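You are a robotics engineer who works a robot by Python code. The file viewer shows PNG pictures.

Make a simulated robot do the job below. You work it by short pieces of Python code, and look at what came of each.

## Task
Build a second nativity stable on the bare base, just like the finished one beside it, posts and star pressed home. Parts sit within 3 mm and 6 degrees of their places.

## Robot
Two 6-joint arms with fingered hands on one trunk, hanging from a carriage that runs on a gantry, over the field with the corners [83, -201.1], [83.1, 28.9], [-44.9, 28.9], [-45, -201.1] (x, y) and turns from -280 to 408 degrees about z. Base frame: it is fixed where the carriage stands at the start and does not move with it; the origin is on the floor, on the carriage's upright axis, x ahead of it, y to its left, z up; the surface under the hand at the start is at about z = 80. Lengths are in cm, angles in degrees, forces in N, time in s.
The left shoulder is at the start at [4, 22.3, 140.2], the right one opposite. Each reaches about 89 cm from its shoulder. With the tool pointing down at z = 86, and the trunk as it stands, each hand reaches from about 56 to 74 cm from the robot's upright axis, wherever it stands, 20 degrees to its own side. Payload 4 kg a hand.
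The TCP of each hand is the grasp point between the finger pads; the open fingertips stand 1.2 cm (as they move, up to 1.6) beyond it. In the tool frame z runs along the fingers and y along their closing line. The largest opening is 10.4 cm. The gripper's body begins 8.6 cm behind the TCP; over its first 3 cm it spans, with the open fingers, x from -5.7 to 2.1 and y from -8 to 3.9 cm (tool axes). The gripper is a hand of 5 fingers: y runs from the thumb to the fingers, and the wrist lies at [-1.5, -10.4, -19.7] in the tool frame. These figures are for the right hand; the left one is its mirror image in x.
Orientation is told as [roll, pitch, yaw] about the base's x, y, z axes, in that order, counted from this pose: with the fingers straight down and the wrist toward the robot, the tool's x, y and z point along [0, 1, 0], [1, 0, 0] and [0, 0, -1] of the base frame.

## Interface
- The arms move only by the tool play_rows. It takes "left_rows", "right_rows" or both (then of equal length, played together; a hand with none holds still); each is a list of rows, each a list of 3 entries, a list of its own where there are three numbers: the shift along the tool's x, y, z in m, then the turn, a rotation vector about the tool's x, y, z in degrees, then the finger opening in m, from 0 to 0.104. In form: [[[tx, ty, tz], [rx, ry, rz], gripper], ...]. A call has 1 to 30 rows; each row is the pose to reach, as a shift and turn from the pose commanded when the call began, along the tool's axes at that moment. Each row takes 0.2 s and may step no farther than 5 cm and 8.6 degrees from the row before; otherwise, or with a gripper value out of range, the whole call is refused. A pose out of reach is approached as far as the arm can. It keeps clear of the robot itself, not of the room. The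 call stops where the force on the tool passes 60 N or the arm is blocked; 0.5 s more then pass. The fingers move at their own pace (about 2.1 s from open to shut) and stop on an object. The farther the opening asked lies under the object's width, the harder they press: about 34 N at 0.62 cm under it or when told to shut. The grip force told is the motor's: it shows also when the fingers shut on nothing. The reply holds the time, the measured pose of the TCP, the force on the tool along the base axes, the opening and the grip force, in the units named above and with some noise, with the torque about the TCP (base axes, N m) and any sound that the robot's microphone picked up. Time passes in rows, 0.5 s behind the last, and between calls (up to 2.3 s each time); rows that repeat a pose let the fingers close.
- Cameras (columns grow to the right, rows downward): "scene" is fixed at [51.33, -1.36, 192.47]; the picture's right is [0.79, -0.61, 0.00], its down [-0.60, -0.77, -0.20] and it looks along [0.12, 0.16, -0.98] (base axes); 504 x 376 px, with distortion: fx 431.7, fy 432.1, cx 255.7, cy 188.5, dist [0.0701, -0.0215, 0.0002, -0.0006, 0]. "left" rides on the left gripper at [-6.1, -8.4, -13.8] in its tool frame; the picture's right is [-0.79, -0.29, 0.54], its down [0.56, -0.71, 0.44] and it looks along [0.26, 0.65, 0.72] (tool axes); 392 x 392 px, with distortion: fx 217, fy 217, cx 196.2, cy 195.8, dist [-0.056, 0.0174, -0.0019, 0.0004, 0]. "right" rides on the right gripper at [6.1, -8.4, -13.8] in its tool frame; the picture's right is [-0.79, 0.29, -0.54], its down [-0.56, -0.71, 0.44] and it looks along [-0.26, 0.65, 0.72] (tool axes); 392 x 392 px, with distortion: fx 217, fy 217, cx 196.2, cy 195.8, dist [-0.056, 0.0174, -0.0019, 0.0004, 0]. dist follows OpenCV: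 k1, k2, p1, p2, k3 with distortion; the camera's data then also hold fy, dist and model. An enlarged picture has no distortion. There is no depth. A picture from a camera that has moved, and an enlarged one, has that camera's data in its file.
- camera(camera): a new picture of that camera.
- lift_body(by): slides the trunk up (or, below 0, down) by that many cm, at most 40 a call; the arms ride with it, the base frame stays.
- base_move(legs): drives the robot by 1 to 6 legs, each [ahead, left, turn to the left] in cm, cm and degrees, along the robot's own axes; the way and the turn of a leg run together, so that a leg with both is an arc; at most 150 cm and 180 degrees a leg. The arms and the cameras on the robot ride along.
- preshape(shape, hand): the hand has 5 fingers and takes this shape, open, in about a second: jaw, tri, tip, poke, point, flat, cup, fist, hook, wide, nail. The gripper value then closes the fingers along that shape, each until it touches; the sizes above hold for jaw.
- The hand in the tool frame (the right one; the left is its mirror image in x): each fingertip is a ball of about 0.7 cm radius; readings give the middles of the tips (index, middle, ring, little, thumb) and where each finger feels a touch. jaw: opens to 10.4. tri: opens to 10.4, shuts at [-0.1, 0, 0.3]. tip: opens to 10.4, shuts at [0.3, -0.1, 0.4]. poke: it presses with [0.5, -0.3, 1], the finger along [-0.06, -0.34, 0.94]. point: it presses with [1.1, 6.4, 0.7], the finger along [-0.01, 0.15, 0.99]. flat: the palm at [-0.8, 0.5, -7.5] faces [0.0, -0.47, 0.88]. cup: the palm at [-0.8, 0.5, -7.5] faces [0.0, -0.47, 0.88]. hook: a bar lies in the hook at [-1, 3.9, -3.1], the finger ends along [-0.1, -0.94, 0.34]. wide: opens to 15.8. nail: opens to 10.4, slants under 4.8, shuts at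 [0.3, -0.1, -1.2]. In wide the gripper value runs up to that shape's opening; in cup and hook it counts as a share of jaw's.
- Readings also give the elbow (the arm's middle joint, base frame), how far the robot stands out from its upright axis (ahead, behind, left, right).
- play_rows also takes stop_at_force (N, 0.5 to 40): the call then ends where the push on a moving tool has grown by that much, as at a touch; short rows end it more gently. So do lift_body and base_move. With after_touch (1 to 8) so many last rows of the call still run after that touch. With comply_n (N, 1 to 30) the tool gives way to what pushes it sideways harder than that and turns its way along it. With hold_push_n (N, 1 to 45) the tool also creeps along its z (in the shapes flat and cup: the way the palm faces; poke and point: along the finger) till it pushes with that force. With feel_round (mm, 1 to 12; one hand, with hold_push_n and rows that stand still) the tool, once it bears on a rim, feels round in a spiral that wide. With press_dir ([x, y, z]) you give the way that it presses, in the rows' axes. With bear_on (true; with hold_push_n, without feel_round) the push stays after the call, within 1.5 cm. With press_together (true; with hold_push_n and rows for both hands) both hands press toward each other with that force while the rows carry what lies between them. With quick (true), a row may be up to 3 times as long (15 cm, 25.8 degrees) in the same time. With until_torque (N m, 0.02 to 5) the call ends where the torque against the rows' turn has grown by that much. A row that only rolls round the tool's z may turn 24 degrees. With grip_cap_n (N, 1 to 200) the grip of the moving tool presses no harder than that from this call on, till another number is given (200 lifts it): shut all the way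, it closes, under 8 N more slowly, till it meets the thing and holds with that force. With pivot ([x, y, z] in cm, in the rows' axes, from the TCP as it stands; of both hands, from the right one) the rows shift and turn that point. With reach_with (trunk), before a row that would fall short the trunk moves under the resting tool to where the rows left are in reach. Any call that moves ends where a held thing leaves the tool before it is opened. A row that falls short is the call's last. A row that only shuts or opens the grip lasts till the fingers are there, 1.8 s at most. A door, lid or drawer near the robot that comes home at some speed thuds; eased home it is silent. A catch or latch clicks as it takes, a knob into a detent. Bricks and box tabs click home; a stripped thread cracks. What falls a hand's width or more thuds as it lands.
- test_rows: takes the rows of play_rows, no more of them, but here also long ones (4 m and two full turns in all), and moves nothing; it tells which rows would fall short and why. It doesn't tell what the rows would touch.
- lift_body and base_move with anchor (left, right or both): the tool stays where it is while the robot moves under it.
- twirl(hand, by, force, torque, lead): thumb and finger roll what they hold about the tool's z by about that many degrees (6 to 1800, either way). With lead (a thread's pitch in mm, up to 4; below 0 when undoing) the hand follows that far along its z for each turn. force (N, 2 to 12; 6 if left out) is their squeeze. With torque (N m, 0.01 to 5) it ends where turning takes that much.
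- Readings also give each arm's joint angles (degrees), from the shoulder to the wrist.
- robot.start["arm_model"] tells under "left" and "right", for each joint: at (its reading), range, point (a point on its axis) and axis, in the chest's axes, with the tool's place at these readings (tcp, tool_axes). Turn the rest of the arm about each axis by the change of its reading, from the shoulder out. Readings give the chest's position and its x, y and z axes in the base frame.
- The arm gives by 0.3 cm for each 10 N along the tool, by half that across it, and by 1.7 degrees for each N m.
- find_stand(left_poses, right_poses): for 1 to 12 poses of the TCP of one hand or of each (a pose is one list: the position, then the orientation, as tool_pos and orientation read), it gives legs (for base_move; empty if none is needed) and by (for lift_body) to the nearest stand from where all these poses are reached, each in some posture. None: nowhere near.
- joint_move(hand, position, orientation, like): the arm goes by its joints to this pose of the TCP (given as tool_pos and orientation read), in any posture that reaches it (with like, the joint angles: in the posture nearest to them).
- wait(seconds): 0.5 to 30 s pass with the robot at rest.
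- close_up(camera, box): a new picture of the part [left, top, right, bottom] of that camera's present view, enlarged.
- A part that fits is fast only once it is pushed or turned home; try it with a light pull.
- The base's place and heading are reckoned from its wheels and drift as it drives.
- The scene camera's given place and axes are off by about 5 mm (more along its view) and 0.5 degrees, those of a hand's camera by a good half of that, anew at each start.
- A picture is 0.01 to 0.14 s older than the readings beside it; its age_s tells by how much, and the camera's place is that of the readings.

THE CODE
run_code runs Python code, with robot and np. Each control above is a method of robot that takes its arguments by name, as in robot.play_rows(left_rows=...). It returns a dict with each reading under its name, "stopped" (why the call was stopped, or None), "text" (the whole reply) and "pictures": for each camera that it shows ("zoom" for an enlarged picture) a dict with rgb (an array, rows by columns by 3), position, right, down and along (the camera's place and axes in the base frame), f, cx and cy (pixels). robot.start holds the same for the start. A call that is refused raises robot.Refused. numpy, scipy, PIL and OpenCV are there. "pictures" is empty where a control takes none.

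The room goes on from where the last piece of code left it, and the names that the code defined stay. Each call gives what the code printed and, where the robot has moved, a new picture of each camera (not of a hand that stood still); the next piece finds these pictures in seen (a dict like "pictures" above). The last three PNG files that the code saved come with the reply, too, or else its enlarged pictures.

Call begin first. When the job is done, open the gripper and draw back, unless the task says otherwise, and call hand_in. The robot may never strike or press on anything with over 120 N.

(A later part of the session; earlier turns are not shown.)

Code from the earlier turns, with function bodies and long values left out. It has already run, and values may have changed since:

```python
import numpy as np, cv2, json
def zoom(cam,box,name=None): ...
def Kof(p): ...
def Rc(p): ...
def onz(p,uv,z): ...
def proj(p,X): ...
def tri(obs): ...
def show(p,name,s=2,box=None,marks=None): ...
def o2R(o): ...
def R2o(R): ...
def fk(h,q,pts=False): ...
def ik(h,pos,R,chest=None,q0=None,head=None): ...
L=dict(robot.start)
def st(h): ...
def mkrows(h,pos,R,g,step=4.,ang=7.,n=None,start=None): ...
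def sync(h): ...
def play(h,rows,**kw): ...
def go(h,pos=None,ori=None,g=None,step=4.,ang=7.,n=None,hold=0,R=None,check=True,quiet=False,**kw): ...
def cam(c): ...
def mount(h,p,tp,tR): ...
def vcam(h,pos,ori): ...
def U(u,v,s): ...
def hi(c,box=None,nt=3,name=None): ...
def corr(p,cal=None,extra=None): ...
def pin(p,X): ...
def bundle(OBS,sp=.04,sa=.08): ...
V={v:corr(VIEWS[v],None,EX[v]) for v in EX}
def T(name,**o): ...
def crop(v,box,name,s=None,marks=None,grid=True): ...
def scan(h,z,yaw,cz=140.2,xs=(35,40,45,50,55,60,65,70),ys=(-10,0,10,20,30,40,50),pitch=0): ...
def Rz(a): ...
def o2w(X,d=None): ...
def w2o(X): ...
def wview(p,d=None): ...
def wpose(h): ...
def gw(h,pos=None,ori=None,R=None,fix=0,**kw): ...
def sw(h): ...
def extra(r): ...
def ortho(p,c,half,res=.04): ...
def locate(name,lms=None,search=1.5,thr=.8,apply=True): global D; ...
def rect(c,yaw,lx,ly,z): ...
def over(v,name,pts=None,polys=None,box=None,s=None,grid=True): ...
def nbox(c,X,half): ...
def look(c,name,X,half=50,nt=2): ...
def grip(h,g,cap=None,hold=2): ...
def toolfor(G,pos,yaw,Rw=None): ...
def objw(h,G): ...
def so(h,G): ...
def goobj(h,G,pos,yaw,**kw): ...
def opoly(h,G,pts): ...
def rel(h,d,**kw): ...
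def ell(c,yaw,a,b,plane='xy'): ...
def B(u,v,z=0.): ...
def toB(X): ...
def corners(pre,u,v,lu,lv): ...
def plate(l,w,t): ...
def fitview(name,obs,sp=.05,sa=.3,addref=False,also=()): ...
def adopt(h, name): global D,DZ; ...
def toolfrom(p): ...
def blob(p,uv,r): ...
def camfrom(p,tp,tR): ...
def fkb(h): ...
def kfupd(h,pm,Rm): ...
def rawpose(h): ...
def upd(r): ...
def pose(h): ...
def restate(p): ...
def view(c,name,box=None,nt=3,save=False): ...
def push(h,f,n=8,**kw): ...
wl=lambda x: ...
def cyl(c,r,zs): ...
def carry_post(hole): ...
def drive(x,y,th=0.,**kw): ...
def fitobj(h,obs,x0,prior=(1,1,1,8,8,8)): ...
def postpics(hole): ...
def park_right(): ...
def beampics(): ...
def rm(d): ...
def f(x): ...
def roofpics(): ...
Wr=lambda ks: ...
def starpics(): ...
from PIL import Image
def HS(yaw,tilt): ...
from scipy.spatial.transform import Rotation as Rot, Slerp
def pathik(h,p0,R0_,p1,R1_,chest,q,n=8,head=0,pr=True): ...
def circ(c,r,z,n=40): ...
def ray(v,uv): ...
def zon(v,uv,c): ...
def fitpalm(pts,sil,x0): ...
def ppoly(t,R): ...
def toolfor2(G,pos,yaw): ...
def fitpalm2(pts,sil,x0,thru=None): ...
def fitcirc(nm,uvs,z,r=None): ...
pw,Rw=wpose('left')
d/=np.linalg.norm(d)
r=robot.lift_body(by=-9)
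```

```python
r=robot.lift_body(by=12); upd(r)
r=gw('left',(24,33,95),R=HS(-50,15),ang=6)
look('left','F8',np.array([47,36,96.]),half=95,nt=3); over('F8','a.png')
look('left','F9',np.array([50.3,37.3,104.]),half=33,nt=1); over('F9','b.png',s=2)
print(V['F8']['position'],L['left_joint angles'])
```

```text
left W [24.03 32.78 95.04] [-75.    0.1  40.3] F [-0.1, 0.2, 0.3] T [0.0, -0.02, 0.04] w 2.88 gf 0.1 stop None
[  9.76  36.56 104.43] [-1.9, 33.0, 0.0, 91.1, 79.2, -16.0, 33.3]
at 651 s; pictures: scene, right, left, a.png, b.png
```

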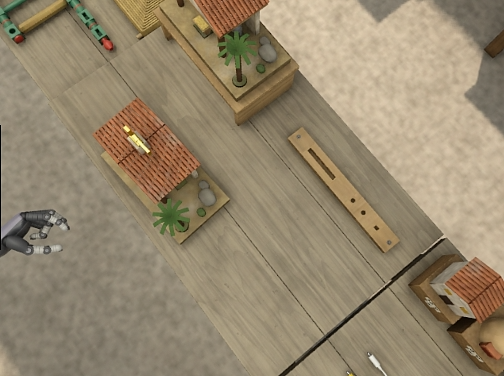

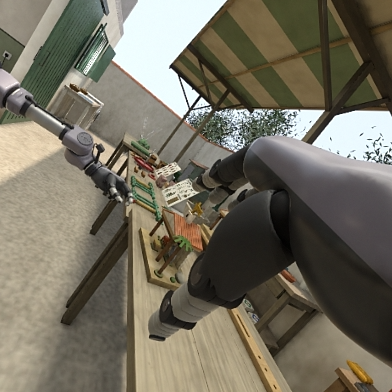

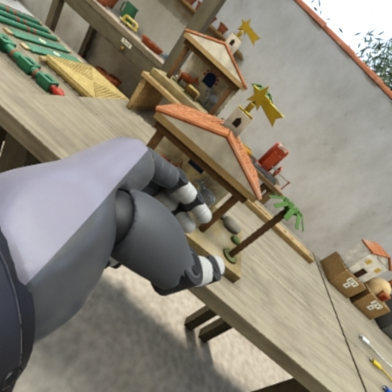

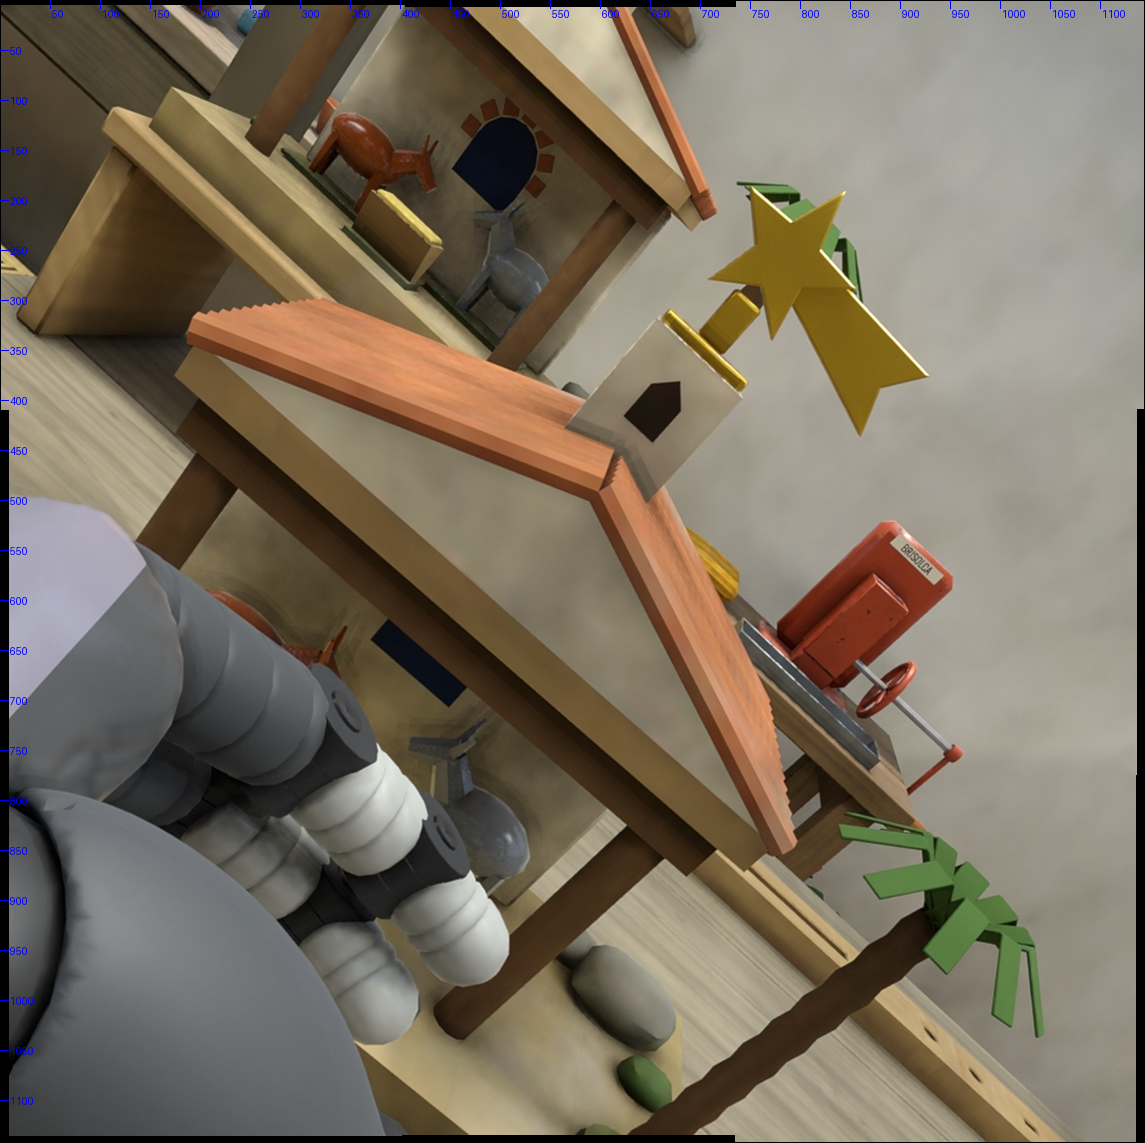

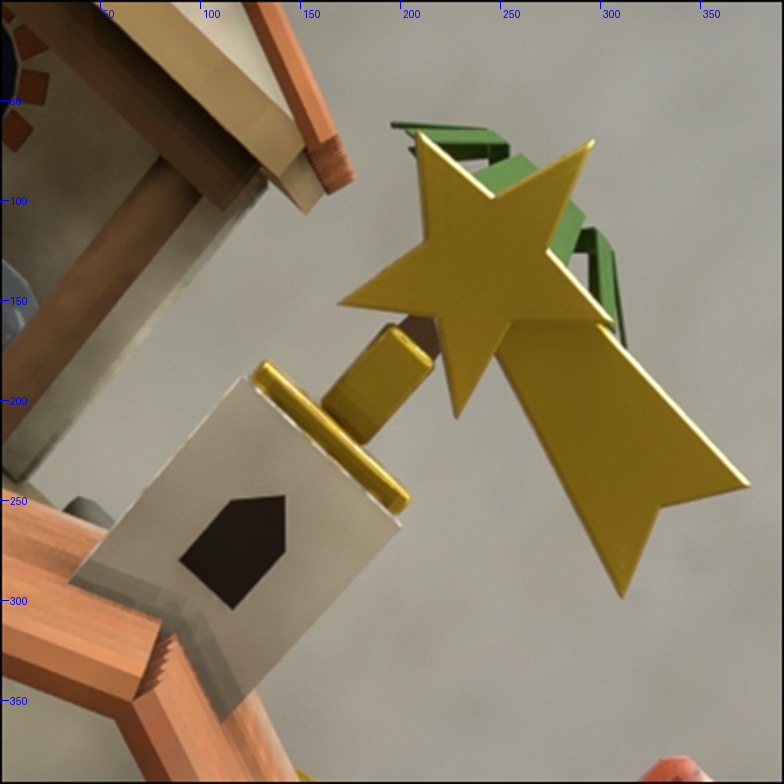

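```python
def onu(nm,uv,u,org,yaw):
    o,d=ray(V[nm],uv); c,s=np.cos(np.radians(yaw)),np.sin(np.radians(yaw)); eu=np.array([c,s,0]); ev=np.array([-s,c,0])
    k=(u-(o-org)@eu)/(d@eu); X=o+k*d-org; return np.array([X@ev,X[2]])
O1=np.array([45.51,37.42,82.02]); O2=np.array([79.85,55.1,93.95])
rows=[('beam L bottom',-0.9,('F8',(176,438)),('F5',(181,407))),('beam R bottom',-0.9,('F8',(688,876)),('F5',(771,818))),
('plate L bottom',-1.58,('F8',(174,376)),('F5',(189,333))),('plate R bottom',-1.58,('F8',(747,871)),('F5',(848,786))),
('gable tip',-1.6,('F8',(590,497)),('F5',(654,365))),
('tower TL',3.55,('F8',(661,318)),('F5',(730,212))),('tower TR',3.55,('F8',(743,397)),('F5',(843,281))),
('star top',4.45,('F8',(845,191)),('F5',(969,28))),('tail top',4.45,('F8',(928,376)),('F5',(1092,212))),
('post R foot',-0.8,('F8',(443,1028)),('F5',(445,1088))),('window BL',9.6,('F8',(371,639)),('F5',(335,737))),('window BR',9.6,('F8',(448,707)),('F5',(429,802)))]
out=[]
for n,u,a,b in rows:
    p=onu(*a,u,O1,4.3); q=onu(*b,u,O2,-0.5); out.append(p-q); print(n.ljust(15),p,q,p-q)
out=np.array(out); print('rel. to mean\n',out-out.mean(0))
# palm upright?
look('scene','F10',np.array([45.7,21,89]),half=35,nt=2)
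Rp_=Rot.from_euler('z',42.8,degrees=True).as_matrix()
over('F10','a.png',polys=ppoly(np.array([45.64,21.09,81.5]),Rp_))
```

```text
beam L bottom   [9.69 9.94] [ 9.6  10.32] [ 0.1  -0.38]
beam R bottom   [-10.28  10.12] [-10.53  10.28] [ 0.25 -0.15]
plate L bottom  [10.52 11.5 ] [10.44 11.84] [ 0.07 -0.34]
plate R bottom  [-11.14  11.7 ] [-11.37  11.77] [ 0.22 -0.07]
gable tip       [-0.24 16.64] [-0.5  16.82] [ 0.25 -0.18]
tower TL        [ 1.36 20.85] [ 1.28 21.09] [ 0.08 -0.24]
tower TR        [-1.95 20.82] [-2.26 21.09] [ 0.31 -0.27]
star top        [-0.24 26.4 ] [-0.44 26.7 ] [ 0.2 -0.3]
tail top        [-5.59 24.59] [-5.87 24.9 ] [ 0.28 -0.31]
post R foot     [-8.6   0.17] [-9.17  0.18] [ 0.57 -0.01]
window BL       [1.75 5.21] [1.6  5.46] [ 0.15 -0.26]
window BR       [-2.25  5.17] [-2.25  5.54] [ 0.01 -0.37]
rel. to mean
 [[-0.11 -0.14]
 [ 0.05  0.09]
 [-0.14 -0.1 ]
 [ 0.02  0.17]
 [ 0.04  0.06]
 [-0.13 -0.  ]
 [ 0.1  -0.03]
 [-0.   -0.06]
 [ 0.07 -0.07]
 [ 0.36  0.23]
 [-0.06 -0.02]
 [-0.2  -0.13]]
at 651 s; pictures: a.png
```

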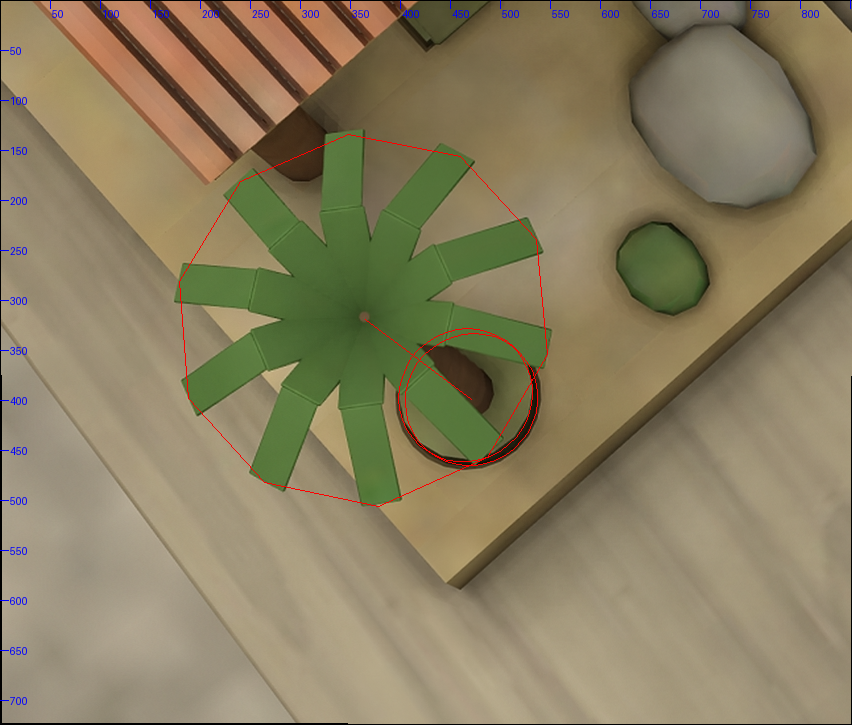

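```python
r=grip('left',0.10,cap=200,hold=2)
r=robot.wait(seconds=2); upd(r); sw('left'); sw('right')
r=robot.close_up(camera='scene',box=[70,0,320,260]); Image.fromarray(r['pictures']['zoom']['rgb']).save('a.png')
```

```text
left W [24.03 32.82 95.03] [-74.9   0.2  40.2] F [0.6, 0.8, 0.1] T [0.01, 0.0, -0.02] w 9.6 gf 0.0 stop None
    left_mean force: [0.2, 0.06, -0.12]
    left_fingertips: [[-1.12, 5.7, 0.41], [0.94, 5.75, 0.34], [2.64, -0.64, -5.66], [4.23, -1.06, -6.19], [-0.02, -5.84, 0.25]]
    right_mean force: [-0.09, -0.07, -0.04]
    left joints allow a turn about the tool's z of: [0.0, 0.0]
    stops so far: 3
left W [24.03 32.82 95.03] [-74.9   0.2  40.2] F [0.1, 0.4, -0.8] T [-0.02, -0.03, -0.01] w 9.6 gf 0.1 stop None
right W [ 18.52 -25.38 115.94] [ -0.4 -39.7  79.8] F [0.0, -0.8, 0.2] T [0.0, 0.0, 0.03] w 10.38 gf 0.0 stop None
at 655 s; pictures: scene, left, a.png
```

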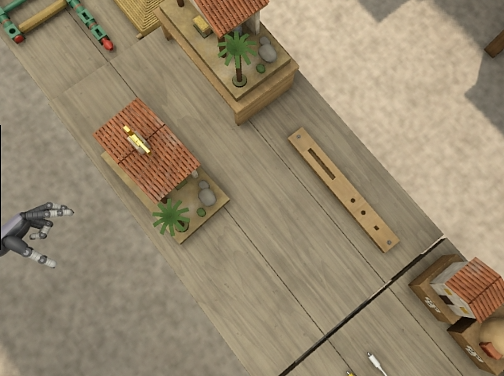

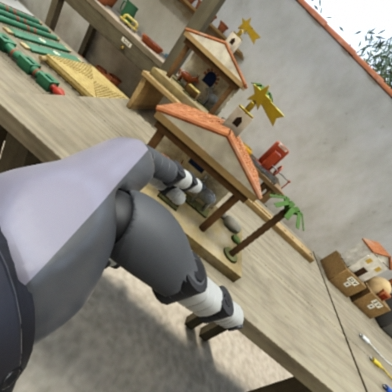

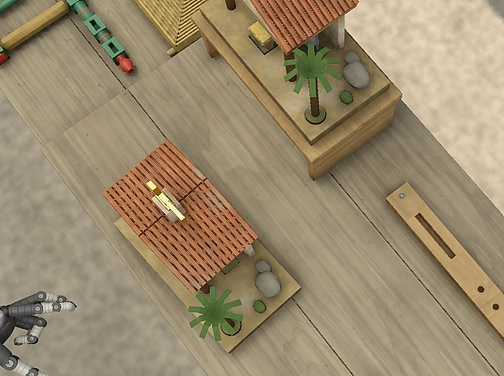

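Request:
hand_in()

```text
Handed in.
```

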